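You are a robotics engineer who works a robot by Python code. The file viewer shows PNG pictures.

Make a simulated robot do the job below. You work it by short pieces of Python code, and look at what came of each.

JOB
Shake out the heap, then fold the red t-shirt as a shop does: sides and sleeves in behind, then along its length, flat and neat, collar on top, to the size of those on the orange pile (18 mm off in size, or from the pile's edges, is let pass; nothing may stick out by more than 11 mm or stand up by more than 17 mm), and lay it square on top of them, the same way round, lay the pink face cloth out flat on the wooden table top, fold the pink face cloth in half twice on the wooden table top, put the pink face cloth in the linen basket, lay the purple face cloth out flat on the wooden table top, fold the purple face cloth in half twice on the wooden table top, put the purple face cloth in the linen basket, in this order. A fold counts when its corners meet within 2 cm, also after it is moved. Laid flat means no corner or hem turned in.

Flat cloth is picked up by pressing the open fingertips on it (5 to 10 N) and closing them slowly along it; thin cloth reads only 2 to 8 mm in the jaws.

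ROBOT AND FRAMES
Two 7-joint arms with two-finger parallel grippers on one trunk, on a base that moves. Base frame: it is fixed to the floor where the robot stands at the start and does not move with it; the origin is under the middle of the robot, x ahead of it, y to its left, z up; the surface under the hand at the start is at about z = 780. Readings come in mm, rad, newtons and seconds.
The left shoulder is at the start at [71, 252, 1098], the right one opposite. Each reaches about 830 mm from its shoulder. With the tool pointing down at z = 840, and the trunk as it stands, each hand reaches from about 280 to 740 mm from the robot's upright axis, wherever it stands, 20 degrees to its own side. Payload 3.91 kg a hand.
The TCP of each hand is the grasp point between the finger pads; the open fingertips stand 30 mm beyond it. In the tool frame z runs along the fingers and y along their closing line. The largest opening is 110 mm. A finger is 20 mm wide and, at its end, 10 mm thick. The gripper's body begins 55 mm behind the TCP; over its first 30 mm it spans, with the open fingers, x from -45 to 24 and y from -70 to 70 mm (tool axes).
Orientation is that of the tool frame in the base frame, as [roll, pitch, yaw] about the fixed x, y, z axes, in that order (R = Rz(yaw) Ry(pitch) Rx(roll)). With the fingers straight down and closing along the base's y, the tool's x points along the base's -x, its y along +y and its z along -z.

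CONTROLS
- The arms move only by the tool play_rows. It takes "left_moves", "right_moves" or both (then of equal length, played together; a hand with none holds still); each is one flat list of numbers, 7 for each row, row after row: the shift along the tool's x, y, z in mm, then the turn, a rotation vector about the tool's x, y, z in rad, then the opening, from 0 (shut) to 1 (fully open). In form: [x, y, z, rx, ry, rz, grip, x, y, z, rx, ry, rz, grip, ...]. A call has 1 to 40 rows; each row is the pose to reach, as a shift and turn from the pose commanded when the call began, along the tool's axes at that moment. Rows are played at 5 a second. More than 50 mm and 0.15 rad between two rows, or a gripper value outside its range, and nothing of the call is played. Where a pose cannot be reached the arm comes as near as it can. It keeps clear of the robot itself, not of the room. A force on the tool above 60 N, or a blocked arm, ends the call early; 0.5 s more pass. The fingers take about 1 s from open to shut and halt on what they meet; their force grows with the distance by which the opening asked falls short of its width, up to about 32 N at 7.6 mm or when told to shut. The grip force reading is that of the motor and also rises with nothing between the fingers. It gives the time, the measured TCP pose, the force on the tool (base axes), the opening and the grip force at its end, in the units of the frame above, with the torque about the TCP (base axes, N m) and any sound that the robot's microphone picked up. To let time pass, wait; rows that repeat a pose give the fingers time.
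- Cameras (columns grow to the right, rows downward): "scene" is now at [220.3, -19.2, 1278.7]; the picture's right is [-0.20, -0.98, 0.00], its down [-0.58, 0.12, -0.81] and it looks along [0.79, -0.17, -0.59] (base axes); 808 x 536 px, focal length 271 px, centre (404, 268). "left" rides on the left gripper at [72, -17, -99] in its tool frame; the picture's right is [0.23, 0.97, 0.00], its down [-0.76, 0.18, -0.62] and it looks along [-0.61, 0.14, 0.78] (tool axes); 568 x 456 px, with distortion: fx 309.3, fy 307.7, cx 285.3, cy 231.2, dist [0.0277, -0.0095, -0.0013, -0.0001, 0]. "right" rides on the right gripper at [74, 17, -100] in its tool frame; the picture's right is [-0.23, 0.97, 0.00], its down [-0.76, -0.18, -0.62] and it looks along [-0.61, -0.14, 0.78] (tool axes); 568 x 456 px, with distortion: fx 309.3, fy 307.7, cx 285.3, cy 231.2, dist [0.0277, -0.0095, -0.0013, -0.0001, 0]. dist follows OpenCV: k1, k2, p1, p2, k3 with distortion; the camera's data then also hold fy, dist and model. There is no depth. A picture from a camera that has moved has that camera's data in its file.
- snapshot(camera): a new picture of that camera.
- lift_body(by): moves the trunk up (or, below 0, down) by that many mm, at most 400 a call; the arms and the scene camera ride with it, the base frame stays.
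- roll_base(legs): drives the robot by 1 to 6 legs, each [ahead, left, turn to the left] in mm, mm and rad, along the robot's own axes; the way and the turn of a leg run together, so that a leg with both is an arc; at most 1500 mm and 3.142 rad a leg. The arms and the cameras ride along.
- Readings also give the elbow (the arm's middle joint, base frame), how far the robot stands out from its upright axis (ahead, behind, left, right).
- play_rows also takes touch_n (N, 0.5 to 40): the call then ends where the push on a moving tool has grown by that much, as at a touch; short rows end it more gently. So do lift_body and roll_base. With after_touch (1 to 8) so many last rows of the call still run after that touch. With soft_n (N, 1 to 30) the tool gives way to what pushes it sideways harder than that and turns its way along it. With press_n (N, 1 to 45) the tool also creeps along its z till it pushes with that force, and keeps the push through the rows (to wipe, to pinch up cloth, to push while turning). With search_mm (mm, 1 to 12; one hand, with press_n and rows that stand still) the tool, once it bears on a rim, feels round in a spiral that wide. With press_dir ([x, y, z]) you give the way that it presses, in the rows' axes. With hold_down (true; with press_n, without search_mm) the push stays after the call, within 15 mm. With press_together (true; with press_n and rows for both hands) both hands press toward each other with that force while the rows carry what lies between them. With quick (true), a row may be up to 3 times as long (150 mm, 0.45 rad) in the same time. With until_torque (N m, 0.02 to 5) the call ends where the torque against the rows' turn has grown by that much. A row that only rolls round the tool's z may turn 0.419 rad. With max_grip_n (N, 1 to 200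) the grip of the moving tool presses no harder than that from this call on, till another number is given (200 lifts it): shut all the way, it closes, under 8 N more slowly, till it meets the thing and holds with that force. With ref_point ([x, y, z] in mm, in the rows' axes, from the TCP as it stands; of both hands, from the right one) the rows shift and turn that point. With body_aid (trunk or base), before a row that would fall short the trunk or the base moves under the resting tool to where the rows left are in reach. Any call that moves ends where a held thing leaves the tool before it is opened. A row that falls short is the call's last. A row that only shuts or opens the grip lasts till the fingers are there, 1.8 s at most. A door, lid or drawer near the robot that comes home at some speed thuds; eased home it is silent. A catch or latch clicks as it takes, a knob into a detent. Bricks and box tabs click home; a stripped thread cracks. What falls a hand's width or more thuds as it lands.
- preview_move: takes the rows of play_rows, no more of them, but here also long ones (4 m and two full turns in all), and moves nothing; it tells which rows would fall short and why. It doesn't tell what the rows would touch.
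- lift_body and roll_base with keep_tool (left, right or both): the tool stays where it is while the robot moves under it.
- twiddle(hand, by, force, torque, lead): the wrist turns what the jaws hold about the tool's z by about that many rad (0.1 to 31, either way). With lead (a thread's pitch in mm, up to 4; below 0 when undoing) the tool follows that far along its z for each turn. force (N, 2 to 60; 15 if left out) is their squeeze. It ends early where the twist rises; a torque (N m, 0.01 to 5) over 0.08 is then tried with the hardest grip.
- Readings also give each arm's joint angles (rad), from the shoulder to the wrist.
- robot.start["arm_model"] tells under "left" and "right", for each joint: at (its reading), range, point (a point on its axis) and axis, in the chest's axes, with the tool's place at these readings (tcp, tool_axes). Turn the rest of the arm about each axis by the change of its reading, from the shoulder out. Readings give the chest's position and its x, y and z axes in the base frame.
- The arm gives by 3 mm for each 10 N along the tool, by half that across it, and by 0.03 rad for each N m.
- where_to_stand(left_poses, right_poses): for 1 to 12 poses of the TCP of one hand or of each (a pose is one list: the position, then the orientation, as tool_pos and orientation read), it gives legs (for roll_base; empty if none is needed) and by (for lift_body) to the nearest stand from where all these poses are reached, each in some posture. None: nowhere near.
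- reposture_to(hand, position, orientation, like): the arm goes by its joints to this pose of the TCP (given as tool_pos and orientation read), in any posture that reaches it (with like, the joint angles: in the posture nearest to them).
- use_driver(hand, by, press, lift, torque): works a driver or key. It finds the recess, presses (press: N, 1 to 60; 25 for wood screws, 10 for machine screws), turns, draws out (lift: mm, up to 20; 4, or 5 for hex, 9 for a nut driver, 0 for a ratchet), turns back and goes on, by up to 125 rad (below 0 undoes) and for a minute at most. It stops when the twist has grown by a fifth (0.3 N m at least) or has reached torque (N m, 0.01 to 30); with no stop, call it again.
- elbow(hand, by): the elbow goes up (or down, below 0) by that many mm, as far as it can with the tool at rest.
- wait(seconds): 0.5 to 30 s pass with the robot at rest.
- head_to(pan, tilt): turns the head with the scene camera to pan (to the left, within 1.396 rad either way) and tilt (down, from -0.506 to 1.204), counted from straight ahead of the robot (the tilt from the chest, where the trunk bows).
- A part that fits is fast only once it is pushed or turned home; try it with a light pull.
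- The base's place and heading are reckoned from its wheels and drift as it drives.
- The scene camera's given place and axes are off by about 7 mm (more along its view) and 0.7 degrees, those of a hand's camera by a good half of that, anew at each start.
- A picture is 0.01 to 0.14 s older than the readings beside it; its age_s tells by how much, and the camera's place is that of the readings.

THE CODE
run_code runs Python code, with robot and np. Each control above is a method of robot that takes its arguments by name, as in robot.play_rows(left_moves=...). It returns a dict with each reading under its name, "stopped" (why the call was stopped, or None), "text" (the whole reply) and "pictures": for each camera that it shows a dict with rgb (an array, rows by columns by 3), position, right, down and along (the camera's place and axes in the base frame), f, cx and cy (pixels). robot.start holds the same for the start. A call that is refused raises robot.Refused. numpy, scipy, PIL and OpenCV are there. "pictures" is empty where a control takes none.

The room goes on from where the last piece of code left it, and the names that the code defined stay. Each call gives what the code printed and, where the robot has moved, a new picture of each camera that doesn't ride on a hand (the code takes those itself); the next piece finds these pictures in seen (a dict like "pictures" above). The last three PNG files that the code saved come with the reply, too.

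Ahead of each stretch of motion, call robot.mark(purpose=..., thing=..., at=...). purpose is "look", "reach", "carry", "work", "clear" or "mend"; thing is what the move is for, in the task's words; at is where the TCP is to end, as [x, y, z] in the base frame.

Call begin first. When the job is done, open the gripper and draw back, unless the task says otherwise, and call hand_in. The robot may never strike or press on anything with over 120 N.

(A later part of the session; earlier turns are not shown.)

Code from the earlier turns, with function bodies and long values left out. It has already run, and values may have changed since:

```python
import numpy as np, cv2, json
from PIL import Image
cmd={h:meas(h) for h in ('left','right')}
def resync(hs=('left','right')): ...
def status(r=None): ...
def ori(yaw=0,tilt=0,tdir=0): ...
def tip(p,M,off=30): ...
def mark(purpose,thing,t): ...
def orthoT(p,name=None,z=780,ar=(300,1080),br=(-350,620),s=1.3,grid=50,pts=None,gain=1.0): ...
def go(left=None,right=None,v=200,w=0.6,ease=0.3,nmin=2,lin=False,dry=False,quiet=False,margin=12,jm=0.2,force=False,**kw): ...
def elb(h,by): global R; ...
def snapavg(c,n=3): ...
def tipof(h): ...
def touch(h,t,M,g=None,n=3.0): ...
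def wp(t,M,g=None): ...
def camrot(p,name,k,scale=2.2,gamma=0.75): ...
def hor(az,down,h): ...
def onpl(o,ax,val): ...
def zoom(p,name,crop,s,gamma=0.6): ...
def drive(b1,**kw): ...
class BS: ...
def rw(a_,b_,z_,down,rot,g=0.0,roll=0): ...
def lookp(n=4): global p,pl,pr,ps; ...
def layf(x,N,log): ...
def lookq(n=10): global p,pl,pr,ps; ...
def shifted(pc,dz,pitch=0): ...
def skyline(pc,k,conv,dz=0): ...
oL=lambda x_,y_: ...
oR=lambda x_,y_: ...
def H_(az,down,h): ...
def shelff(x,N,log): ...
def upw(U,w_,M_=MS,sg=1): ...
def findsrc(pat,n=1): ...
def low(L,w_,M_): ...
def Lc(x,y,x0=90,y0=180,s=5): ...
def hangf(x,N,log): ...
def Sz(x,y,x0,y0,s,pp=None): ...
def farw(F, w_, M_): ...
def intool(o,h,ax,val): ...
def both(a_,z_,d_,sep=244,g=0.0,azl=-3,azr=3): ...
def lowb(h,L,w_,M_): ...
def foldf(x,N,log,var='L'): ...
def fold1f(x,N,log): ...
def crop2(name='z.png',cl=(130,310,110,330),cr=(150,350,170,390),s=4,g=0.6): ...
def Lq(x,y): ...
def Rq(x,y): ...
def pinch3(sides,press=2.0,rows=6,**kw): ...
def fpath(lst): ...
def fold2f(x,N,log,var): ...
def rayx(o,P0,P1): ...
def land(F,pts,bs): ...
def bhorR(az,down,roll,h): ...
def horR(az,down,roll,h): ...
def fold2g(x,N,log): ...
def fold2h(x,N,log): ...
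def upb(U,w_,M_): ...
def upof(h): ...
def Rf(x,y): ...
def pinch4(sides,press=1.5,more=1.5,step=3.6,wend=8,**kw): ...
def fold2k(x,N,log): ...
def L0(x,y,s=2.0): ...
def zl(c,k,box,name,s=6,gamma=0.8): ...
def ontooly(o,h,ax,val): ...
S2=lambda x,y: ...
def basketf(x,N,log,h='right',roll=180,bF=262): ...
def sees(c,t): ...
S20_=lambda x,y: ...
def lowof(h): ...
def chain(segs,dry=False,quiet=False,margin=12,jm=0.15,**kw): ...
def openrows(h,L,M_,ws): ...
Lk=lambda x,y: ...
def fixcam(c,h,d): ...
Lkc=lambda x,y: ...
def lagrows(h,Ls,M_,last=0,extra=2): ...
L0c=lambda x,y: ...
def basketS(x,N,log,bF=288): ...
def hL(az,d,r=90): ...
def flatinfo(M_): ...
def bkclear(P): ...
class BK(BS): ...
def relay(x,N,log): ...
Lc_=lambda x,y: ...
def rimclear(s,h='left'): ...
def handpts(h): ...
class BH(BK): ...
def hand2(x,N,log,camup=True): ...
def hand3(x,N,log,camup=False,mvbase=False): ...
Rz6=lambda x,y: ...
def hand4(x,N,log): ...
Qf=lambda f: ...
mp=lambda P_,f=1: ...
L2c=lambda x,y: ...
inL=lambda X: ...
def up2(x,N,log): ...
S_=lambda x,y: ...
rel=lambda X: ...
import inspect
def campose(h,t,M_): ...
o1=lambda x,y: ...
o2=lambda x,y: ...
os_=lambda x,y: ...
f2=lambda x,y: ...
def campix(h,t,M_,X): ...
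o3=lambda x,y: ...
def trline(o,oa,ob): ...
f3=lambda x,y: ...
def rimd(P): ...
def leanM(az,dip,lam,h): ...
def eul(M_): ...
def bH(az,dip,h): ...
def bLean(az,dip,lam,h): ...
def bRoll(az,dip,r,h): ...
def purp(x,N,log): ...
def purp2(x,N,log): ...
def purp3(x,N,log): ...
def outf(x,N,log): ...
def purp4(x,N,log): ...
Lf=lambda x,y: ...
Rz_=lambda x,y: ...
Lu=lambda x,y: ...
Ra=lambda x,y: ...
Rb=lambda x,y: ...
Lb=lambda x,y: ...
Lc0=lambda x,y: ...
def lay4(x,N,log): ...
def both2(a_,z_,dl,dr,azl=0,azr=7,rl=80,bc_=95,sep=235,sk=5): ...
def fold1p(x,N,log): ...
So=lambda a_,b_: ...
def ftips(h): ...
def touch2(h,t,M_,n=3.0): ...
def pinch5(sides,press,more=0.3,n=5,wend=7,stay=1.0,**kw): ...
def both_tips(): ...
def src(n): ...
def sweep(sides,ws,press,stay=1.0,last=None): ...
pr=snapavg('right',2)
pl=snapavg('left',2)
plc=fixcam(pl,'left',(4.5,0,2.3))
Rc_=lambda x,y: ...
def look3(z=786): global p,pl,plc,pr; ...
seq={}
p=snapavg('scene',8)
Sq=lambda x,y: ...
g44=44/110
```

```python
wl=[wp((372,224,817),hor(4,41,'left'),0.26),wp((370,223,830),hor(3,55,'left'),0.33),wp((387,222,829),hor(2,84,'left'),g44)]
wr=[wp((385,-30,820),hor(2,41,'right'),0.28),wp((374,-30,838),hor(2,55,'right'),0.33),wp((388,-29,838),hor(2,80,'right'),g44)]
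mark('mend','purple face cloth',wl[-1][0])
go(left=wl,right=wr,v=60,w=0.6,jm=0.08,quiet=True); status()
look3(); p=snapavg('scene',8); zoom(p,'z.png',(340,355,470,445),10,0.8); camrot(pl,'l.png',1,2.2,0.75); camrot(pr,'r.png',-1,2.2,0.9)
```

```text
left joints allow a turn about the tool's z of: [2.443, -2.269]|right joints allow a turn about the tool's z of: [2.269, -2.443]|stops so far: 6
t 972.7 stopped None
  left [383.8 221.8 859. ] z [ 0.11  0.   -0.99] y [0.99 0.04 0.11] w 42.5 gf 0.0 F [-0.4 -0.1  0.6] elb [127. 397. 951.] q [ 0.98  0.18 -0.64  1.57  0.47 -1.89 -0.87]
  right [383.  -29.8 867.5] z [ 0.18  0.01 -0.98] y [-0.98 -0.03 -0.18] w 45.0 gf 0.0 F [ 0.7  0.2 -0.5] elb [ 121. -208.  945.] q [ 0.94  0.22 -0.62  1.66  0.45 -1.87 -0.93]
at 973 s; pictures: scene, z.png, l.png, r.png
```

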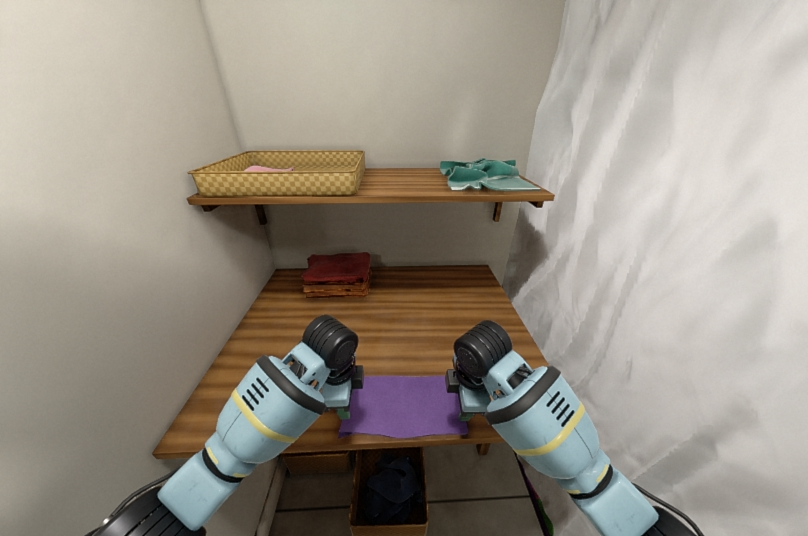

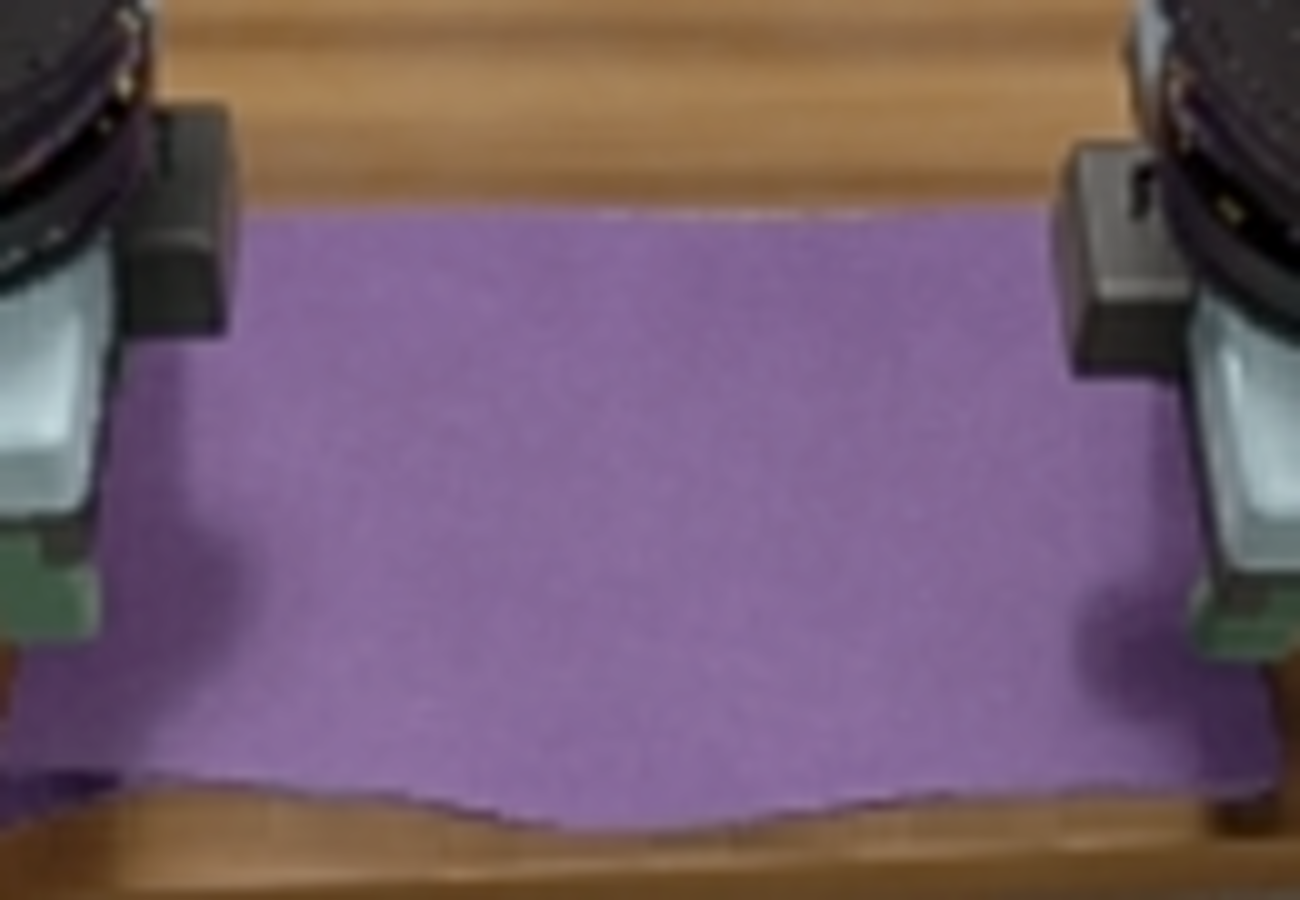

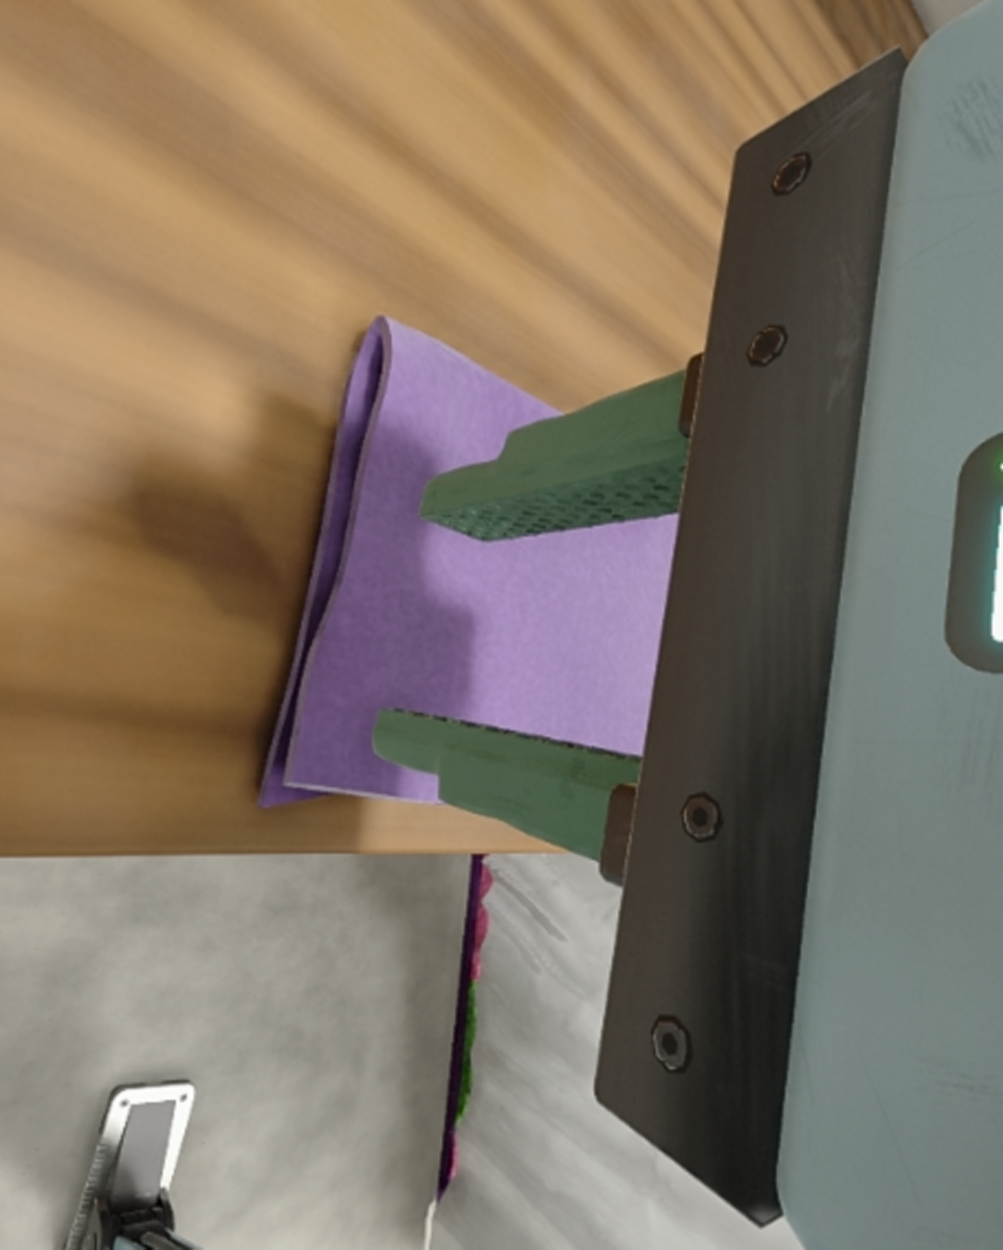

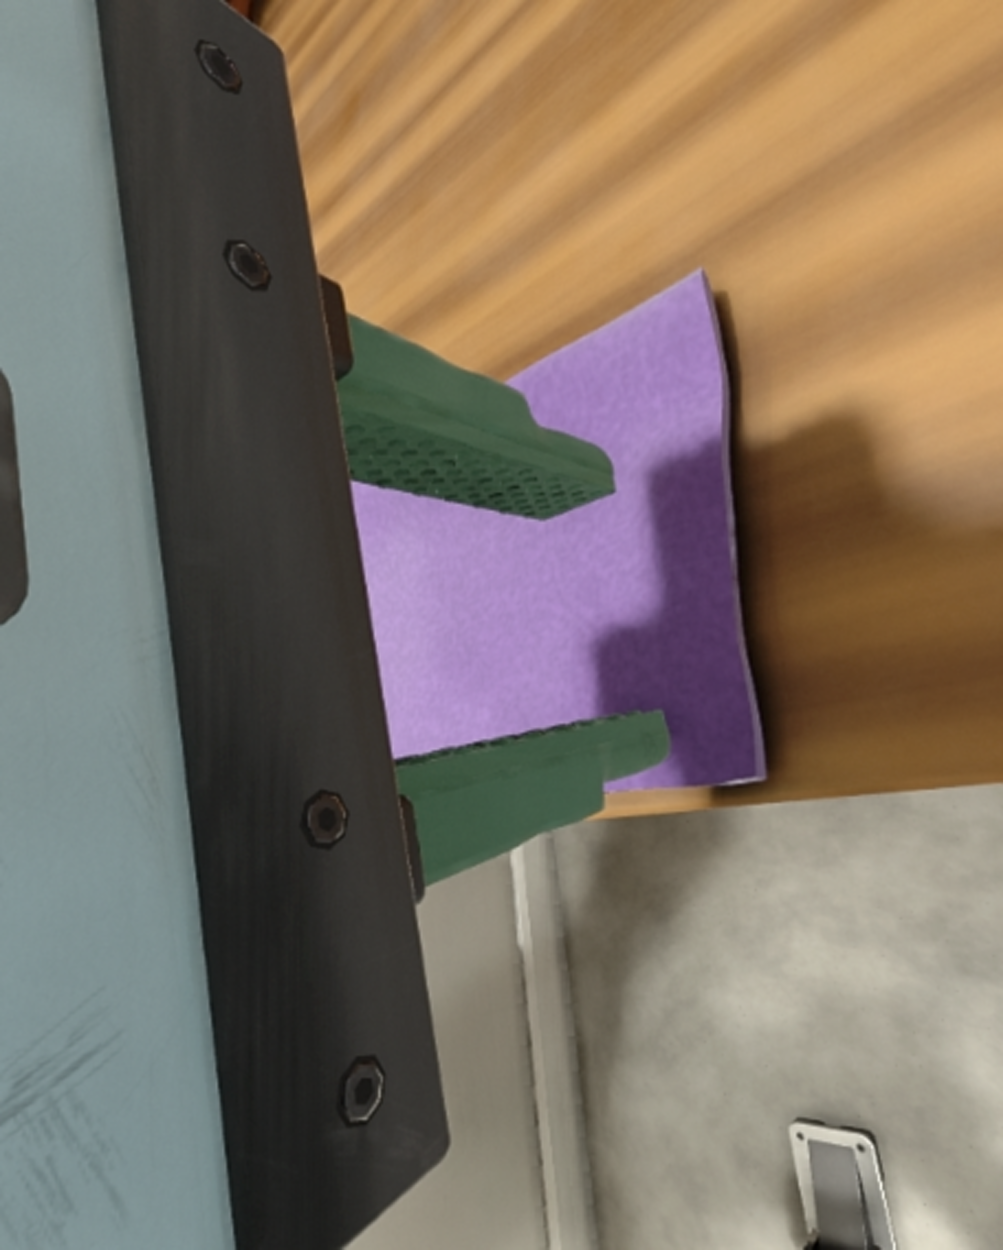

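```python
print('L top',onpl(Lc_(286,784),2,788),'L bot',onpl(Lc_(260,806),2,783),'apex',onpl(Lc_(382,320),2,793),'edge',onpl(Lc_(260,856),2,778))
print('R top',onpl(Rc_(762,778),2,791),'apex',onpl(Rc_(704,270),2,792),'edge',onpl(Rc_(762,802),2,781))
a1=orthoT(plc,None,z=787,ar=(300,520),br=(100,280),s=3.6,grid=20,gain=1.3); a2=orthoT(pr,None,z=790,ar=(300,520),br=(-80,100),s=3.6,grid=20)
Image.fromarray(np.hstack([a1,a2])).save('o.png')
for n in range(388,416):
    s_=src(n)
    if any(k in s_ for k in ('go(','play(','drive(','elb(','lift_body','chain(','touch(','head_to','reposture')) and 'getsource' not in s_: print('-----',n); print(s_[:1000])
```

```text
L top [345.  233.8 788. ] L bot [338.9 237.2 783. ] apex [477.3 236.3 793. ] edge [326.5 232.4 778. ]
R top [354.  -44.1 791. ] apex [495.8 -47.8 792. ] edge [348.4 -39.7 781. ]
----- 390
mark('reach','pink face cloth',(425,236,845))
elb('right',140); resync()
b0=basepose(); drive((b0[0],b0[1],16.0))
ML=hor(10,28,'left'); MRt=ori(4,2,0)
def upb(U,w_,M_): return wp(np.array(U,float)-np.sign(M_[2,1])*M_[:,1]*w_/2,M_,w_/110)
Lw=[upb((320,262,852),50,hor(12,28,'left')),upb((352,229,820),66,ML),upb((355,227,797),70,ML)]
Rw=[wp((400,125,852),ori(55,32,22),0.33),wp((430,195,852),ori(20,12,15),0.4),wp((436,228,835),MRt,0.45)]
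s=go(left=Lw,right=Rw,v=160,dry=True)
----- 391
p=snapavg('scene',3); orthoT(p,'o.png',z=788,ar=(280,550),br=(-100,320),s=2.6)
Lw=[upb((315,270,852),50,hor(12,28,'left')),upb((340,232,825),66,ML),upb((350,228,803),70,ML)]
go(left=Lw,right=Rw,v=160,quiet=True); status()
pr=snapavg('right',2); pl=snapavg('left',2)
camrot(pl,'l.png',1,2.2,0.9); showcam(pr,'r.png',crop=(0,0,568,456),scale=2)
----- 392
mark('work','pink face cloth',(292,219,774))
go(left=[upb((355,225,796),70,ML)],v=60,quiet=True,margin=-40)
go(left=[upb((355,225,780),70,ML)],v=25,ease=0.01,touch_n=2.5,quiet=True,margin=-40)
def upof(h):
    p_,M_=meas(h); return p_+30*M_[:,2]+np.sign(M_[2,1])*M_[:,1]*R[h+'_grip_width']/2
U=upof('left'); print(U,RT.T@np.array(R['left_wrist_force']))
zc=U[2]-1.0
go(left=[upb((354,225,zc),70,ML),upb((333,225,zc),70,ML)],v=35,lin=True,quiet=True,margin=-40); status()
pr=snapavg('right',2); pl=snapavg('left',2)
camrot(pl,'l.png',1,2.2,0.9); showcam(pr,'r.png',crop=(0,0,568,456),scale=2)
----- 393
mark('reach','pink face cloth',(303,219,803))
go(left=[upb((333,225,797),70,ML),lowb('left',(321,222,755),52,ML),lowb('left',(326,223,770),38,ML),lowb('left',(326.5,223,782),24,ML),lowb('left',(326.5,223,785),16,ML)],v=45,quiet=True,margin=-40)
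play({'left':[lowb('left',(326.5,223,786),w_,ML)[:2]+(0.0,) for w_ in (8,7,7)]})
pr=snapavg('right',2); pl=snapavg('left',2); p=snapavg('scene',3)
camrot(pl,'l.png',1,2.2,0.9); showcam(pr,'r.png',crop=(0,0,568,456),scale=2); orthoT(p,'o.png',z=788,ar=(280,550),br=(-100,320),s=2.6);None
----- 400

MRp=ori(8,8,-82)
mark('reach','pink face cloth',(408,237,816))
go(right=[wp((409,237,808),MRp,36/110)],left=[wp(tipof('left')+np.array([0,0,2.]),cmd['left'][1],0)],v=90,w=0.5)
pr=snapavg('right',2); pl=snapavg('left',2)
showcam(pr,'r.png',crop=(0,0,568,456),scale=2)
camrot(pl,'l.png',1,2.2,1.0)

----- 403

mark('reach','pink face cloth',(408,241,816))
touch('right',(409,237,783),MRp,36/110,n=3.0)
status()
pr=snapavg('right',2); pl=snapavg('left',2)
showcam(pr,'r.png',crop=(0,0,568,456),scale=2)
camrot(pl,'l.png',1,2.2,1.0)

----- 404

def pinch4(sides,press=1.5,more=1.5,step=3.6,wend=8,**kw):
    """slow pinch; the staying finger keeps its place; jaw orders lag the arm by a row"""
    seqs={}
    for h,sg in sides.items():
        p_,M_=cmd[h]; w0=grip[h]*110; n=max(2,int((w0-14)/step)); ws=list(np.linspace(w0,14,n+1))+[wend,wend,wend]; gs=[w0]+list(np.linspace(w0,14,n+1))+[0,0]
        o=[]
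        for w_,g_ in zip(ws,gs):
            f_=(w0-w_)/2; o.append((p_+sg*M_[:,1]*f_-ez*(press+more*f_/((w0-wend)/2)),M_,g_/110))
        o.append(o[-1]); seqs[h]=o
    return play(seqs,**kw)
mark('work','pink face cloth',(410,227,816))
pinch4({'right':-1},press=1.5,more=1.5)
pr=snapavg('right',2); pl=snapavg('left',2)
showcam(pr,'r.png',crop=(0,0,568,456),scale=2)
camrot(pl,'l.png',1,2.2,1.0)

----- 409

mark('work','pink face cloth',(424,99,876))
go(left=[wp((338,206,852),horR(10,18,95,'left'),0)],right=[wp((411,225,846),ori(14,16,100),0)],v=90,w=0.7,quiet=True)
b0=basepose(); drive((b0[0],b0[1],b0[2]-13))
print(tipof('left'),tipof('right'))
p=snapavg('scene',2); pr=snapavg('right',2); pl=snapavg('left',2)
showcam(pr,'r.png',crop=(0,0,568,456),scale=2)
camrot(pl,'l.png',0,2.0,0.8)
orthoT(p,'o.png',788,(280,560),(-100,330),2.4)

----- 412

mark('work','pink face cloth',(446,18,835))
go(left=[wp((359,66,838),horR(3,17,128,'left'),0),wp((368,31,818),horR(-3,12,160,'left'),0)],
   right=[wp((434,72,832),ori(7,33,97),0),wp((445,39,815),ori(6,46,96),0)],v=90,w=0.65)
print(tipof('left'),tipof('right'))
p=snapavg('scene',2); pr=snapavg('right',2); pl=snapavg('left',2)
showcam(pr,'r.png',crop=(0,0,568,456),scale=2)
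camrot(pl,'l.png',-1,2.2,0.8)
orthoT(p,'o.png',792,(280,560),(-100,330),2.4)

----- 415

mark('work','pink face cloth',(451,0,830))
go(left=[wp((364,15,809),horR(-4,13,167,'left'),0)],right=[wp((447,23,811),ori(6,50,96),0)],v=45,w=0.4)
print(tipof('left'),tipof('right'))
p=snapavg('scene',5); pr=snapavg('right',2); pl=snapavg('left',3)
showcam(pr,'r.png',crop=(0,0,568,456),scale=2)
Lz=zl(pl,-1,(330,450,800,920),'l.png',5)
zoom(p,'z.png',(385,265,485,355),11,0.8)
at 973 s; pictures: o.png
```

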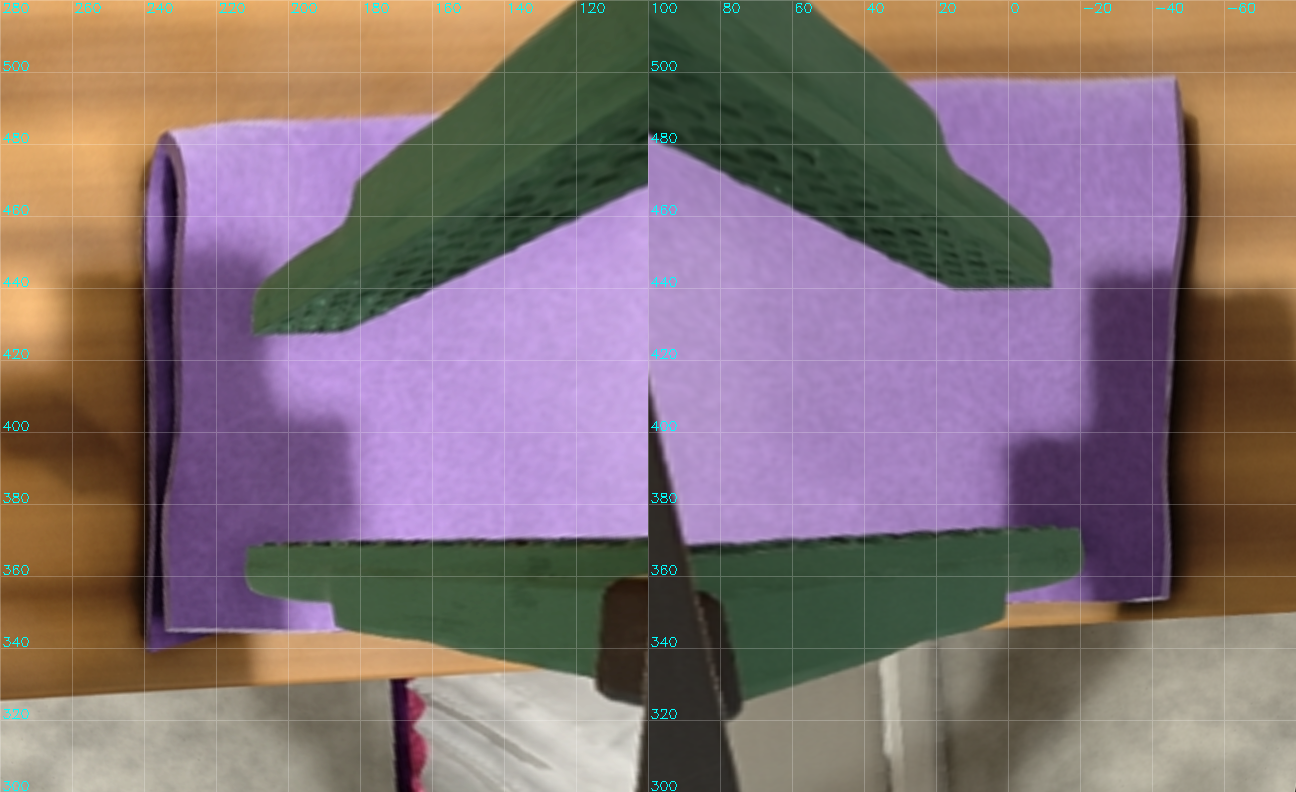

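```python
import re
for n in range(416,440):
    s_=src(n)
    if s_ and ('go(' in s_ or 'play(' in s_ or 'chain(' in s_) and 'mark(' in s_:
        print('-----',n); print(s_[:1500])
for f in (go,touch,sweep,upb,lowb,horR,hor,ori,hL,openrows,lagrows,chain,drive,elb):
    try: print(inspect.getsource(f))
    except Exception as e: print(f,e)
p=snapavg('scene',4); orthoT(p,'o.png',z=788,ar=(280,550),br=(-100,320),s=2.6)
status()
```

```text
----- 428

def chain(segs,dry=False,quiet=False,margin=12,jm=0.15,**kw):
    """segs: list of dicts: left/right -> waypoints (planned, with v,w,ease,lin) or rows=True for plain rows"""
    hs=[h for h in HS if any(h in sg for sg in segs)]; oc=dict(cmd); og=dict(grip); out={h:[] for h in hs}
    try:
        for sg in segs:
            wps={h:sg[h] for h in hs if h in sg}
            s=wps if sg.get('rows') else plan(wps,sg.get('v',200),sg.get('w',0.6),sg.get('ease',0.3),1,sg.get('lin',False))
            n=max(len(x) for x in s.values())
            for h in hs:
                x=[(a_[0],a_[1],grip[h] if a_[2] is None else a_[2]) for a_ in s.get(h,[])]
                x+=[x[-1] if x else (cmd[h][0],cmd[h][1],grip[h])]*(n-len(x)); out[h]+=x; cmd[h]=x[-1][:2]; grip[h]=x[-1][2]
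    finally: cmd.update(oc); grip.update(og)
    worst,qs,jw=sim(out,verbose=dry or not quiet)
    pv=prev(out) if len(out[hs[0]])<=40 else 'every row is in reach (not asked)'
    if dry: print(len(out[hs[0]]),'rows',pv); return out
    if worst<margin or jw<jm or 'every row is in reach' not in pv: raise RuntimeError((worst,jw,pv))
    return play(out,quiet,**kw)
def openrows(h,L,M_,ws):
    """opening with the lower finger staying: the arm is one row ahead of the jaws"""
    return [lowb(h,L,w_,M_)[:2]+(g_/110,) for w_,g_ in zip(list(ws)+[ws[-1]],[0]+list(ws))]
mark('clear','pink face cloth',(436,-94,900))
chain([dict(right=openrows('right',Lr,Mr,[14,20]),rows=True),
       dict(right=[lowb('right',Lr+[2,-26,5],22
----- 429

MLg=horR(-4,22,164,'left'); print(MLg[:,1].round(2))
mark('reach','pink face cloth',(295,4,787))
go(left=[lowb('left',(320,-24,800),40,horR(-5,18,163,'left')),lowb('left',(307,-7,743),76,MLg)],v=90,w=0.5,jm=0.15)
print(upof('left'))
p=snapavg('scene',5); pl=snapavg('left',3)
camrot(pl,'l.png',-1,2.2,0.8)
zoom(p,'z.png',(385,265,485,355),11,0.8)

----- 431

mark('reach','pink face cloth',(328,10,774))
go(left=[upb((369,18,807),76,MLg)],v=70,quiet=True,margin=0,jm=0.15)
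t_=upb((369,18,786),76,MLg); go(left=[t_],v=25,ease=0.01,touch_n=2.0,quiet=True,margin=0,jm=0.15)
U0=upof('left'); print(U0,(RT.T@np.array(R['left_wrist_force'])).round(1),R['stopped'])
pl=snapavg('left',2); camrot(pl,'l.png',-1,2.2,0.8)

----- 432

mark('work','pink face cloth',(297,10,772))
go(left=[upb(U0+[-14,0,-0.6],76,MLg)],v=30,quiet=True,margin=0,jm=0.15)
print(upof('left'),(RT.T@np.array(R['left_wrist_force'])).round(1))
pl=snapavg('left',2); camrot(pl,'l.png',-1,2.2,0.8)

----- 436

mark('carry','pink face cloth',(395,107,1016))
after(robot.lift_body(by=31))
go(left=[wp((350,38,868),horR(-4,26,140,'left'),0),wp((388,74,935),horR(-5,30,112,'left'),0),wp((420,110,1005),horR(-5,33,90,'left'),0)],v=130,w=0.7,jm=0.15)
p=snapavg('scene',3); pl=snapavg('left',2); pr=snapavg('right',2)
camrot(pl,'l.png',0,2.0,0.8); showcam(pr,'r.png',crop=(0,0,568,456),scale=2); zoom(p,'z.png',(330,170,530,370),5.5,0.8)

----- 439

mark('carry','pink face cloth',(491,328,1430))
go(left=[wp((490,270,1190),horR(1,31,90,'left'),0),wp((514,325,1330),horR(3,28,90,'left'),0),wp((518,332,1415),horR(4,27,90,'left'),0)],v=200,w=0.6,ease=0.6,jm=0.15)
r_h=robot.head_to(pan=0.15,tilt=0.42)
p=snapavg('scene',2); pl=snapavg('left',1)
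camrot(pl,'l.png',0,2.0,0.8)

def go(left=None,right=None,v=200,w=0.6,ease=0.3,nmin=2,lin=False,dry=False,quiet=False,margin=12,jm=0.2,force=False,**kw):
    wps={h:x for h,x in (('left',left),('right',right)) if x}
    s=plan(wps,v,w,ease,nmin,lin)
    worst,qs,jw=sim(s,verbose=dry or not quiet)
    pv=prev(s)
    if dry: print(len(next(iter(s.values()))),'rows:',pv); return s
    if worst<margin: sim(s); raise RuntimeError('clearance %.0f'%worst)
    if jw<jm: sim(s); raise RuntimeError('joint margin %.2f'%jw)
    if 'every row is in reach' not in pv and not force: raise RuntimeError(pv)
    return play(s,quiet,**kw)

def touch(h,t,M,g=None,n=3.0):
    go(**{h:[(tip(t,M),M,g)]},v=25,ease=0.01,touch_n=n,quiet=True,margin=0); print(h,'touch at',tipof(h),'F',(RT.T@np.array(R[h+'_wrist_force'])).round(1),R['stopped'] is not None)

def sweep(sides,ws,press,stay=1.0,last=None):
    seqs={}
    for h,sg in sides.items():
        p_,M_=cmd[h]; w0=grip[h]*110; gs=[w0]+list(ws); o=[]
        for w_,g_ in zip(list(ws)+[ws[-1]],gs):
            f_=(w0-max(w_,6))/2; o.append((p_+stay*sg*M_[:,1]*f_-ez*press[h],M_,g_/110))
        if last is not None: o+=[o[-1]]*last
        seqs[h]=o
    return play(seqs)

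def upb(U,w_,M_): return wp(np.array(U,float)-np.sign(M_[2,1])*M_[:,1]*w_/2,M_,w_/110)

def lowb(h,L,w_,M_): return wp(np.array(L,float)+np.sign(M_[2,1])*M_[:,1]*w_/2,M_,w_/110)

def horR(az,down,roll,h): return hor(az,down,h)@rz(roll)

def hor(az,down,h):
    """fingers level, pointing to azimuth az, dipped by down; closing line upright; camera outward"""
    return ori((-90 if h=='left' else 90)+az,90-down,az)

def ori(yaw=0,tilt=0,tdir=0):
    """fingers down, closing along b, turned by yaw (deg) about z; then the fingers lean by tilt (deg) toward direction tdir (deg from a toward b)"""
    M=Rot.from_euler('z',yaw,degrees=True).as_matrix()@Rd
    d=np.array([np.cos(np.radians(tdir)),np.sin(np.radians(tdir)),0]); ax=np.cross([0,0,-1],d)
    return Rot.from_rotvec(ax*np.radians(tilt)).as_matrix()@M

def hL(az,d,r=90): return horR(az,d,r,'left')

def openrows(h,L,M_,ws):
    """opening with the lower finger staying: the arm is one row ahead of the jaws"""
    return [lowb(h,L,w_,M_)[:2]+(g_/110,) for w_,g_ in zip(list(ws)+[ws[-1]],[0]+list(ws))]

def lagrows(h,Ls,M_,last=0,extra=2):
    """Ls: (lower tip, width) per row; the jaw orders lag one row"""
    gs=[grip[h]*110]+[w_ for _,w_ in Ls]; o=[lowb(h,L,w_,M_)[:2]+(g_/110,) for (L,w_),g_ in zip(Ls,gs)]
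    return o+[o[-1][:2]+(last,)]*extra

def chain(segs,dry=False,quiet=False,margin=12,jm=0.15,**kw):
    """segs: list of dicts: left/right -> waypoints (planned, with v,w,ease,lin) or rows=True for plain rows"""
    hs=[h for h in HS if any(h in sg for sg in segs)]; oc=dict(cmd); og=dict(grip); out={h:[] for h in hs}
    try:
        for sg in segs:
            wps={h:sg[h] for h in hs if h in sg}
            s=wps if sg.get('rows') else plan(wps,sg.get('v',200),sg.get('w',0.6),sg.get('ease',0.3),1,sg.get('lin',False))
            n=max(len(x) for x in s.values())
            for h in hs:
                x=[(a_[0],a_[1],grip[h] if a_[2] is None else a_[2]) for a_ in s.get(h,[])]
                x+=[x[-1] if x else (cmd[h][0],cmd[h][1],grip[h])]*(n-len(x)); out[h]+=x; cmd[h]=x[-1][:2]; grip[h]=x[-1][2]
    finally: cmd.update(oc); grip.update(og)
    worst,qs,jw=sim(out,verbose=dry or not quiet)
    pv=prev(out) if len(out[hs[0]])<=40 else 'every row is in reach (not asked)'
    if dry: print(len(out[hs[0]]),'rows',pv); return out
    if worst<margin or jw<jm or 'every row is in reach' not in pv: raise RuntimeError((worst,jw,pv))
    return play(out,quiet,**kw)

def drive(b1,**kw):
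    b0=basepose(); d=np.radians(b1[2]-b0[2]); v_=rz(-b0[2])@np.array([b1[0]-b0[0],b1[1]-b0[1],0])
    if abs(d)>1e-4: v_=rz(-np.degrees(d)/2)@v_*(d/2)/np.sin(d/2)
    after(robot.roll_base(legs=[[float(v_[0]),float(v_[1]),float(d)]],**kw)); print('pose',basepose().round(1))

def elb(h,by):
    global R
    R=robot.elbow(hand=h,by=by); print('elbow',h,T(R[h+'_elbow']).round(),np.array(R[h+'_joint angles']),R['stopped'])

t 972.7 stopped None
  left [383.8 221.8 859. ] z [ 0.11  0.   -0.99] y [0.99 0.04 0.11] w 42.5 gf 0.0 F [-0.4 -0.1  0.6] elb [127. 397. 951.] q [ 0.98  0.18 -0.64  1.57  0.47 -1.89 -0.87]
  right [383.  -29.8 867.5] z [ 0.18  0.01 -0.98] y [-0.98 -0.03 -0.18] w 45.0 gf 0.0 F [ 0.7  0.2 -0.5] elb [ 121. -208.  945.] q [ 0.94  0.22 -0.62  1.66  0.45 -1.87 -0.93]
at 973 s; pictures: o.png
```

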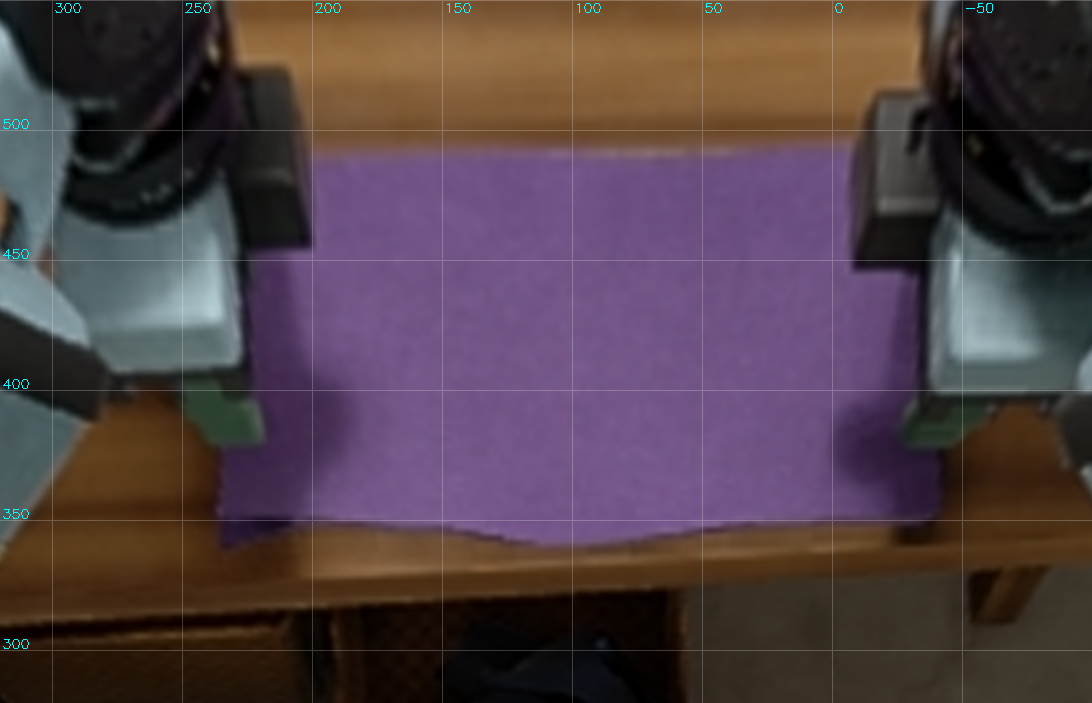

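```python
mark('reach','purple face cloth',(437,236,845))
elb('right',140); resync()
drive((-142,107,16.0))
status()
ML=hor(10,28,'left'); MRp=ori(8,8,-82)
Lw=[upb((335,290,850),52,hor(12,55,'left')),upb((355,238,826),66,hor(10,33,'left')),upb((368,226,803),70,ML)]
Rw=[wp((410,150,850),ori(60,14,22),0.38),wp((428,205,848),ori(25,6,15),0.4),wp((430,232,830),ori(8,6,-82),0.4)]
s=go(left=Lw,right=Rw,v=160,dry=True)
p=snapavg('scene',4); orthoT(p,'o.png',z=788,ar=(280,550),br=(-100,320),s=2.6)
```

```text
elbow right [ 193. -295. 1090.] [ 1.52  0.54 -1.48  1.66  1.07 -1.4  -0.46] None
t 976.1 stopped None
  left [323.2 363.3 858.7] z [ 0.11  0.03 -0.99] y [0.95 0.3  0.11] w 42.5 gf 0.1 F [-0.1 -0.4  0.2] elb [ 28. 463. 951.] q [ 0.98  0.18 -0.65  1.57  0.47 -1.88 -0.87]
  right [390.7 120.9 866.9] z [ 0.16  0.06 -0.98] y [-0.94 -0.29 -0.17] w 45.0 gf 0.1 F [ 0.8  0.4 -0.3] elb [ 278. -186. 1090.] q [ 1.52  0.54 -1.48  1.66  1.07 -1.4  -0.46]
base [-142.03  111.64] 0.275 [570.0, 280.0, 360.0, 460.0] chest [-117.1   114.17 1208.3 ] [ 0.91  0.26 -0.33] [-458.0, 56.0]
pose [-142.   111.6   15.7]
t 976.1 stopped None
  left [323.2 363.3 858.7] z [ 0.11  0.03 -0.99] y [0.95 0.3  0.11] w 42.5 gf 0.1 F [-0.1 -0.4  0.2] elb [ 28. 463. 951.] q [ 0.98  0.18 -0.65  1.57  0.47 -1.88 -0.87]
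  right [390.7 120.9 866.9] z [ 0.16  0.06 -0.98] y [-0.94 -0.29 -0.17] w 45.0 gf 0.1 F [ 0.8  0.4 -0.3] elb [ 278. -186. 1090.] q [ 1.52  0.54 -1.48  1.66  1.07 -1.4  -0.46]
  sim left ikerr 0.2 jm 0.13 j6 {'wall': (62, 'elbow'), 'table': (73, 'body')} q [ 0.69  0.14 -1.15  1.58 -0.62 -1.11 -0.31] elb [-50. 414. 893.]
  sim right ikerr 0.2 jm 0.37 j2 {} q [ 1.5  -0.03 -1.25  0.81  0.99 -1.6   0.93] elb [ 256.   -0. 1079.]
  arm-arm 51
17 rows: every row is in reach
at 976 s; pictures: scene, o.png
```

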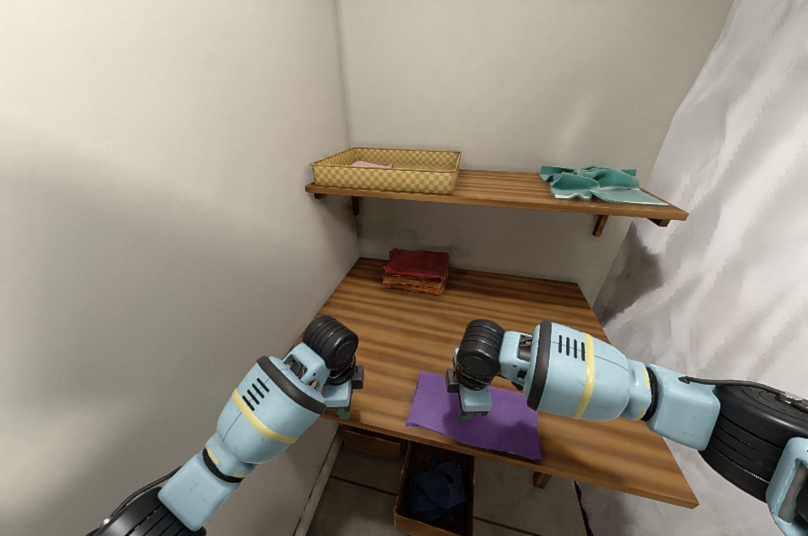

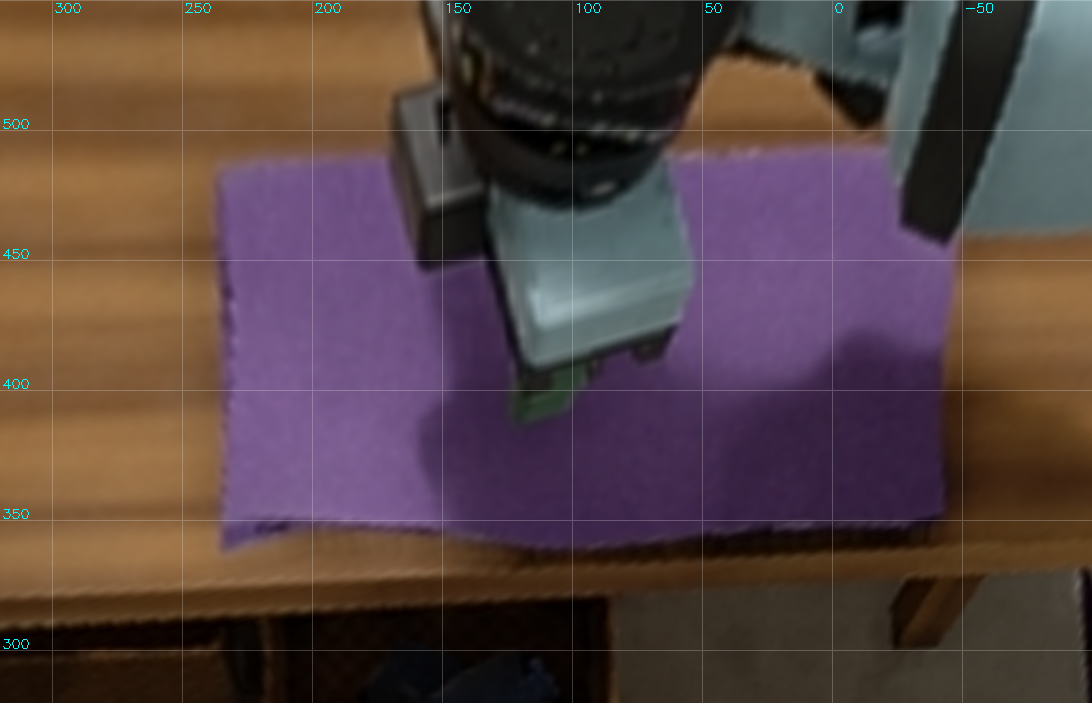

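```python
mark('reach','purple face cloth',(334,219,790))
Lw=[upb((330,290,850),54,hor(12,55,'left')),upb((343,240,822),68,hor(10,32,'left')),upb((352,228,806),72,ML),upb((373,225,803),72,ML)]
Rw=[wp((410,150,850),ori(60,14,22),0.38),wp((426,195,848),ori(28,6,15),0.4),wp((432,220,842),ori(14,5,-40),0.4),wp((432,230,835),ori(8,6,-82),0.4)]
s=go(left=Lw,right=Rw,v=160,dry=True)
for r0 in s['left']:
    p_,M_,g_=r0; lo_=p_+30*M_[:,2]-np.sign(M_[2,1])*M_[:,1]*g_*55; print(lo_.round(),end=' ')
go(left=Lw,right=Rw,v=160,quiet=True,jm=0.1); status()
look3()
```

```text
sim left ikerr 0.2 jm 0.13 j6 {'wall': (62, 'elbow'), 'table': (69, 'body')} q [ 0.7   0.13 -1.14  1.56 -0.62 -1.11 -0.31] elb [-47. 411. 894.]
  sim right ikerr 0.2 jm 0.38 j2 {} q [ 1.51 -0.03 -1.24  0.82  0.99 -1.61  0.93] elb [ 258.   -3. 1082.]
  arm-arm 59
17 rows: every row is in reach
[303. 354. 826.] [298. 343. 825.] [293. 332. 824.] [289. 321. 823.] [287. 311. 822.] [285. 300. 821.] [285. 290. 820.] [287. 280. 819.] [289. 270. 814.] [293. 259. 803.] [298. 249. 790.] [303. 241. 776.] [308. 233. 764.] [312. 227. 752.] [317. 223. 743.] [332. 220. 740.] [340. 219. 739.] left joints allow a turn about the tool's z of: [3.84, -1.396]|right joints allow a turn about the tool's z of: [2.269, -4.014]|stops so far: 6
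t 979.9 stopped None
  left [329.6 217.9 785.7] z [ 0.87  0.15 -0.47] y [0.46 0.08 0.88] w 71.5 gf 0.1 F [ 0.3 -1.9 -0.4] elb [-48. 412. 894.] q [ 0.7   0.13 -1.14  1.56 -0.63 -1.1  -0.3 ]
  right [430.9 232.9 864.8] z [ 0.01 -0.1  -0.99] y [-0.14  0.99 -0.1 ] w 42.0 gf 0.1 F [0.6 0.7 0. ] elb [ 257.   -2. 1079.] q [ 1.5  -0.03 -1.22  0.82  0.97 -1.62  0.92]
at 980 s; pictures: scene, l.png, r.png, o2.png
```

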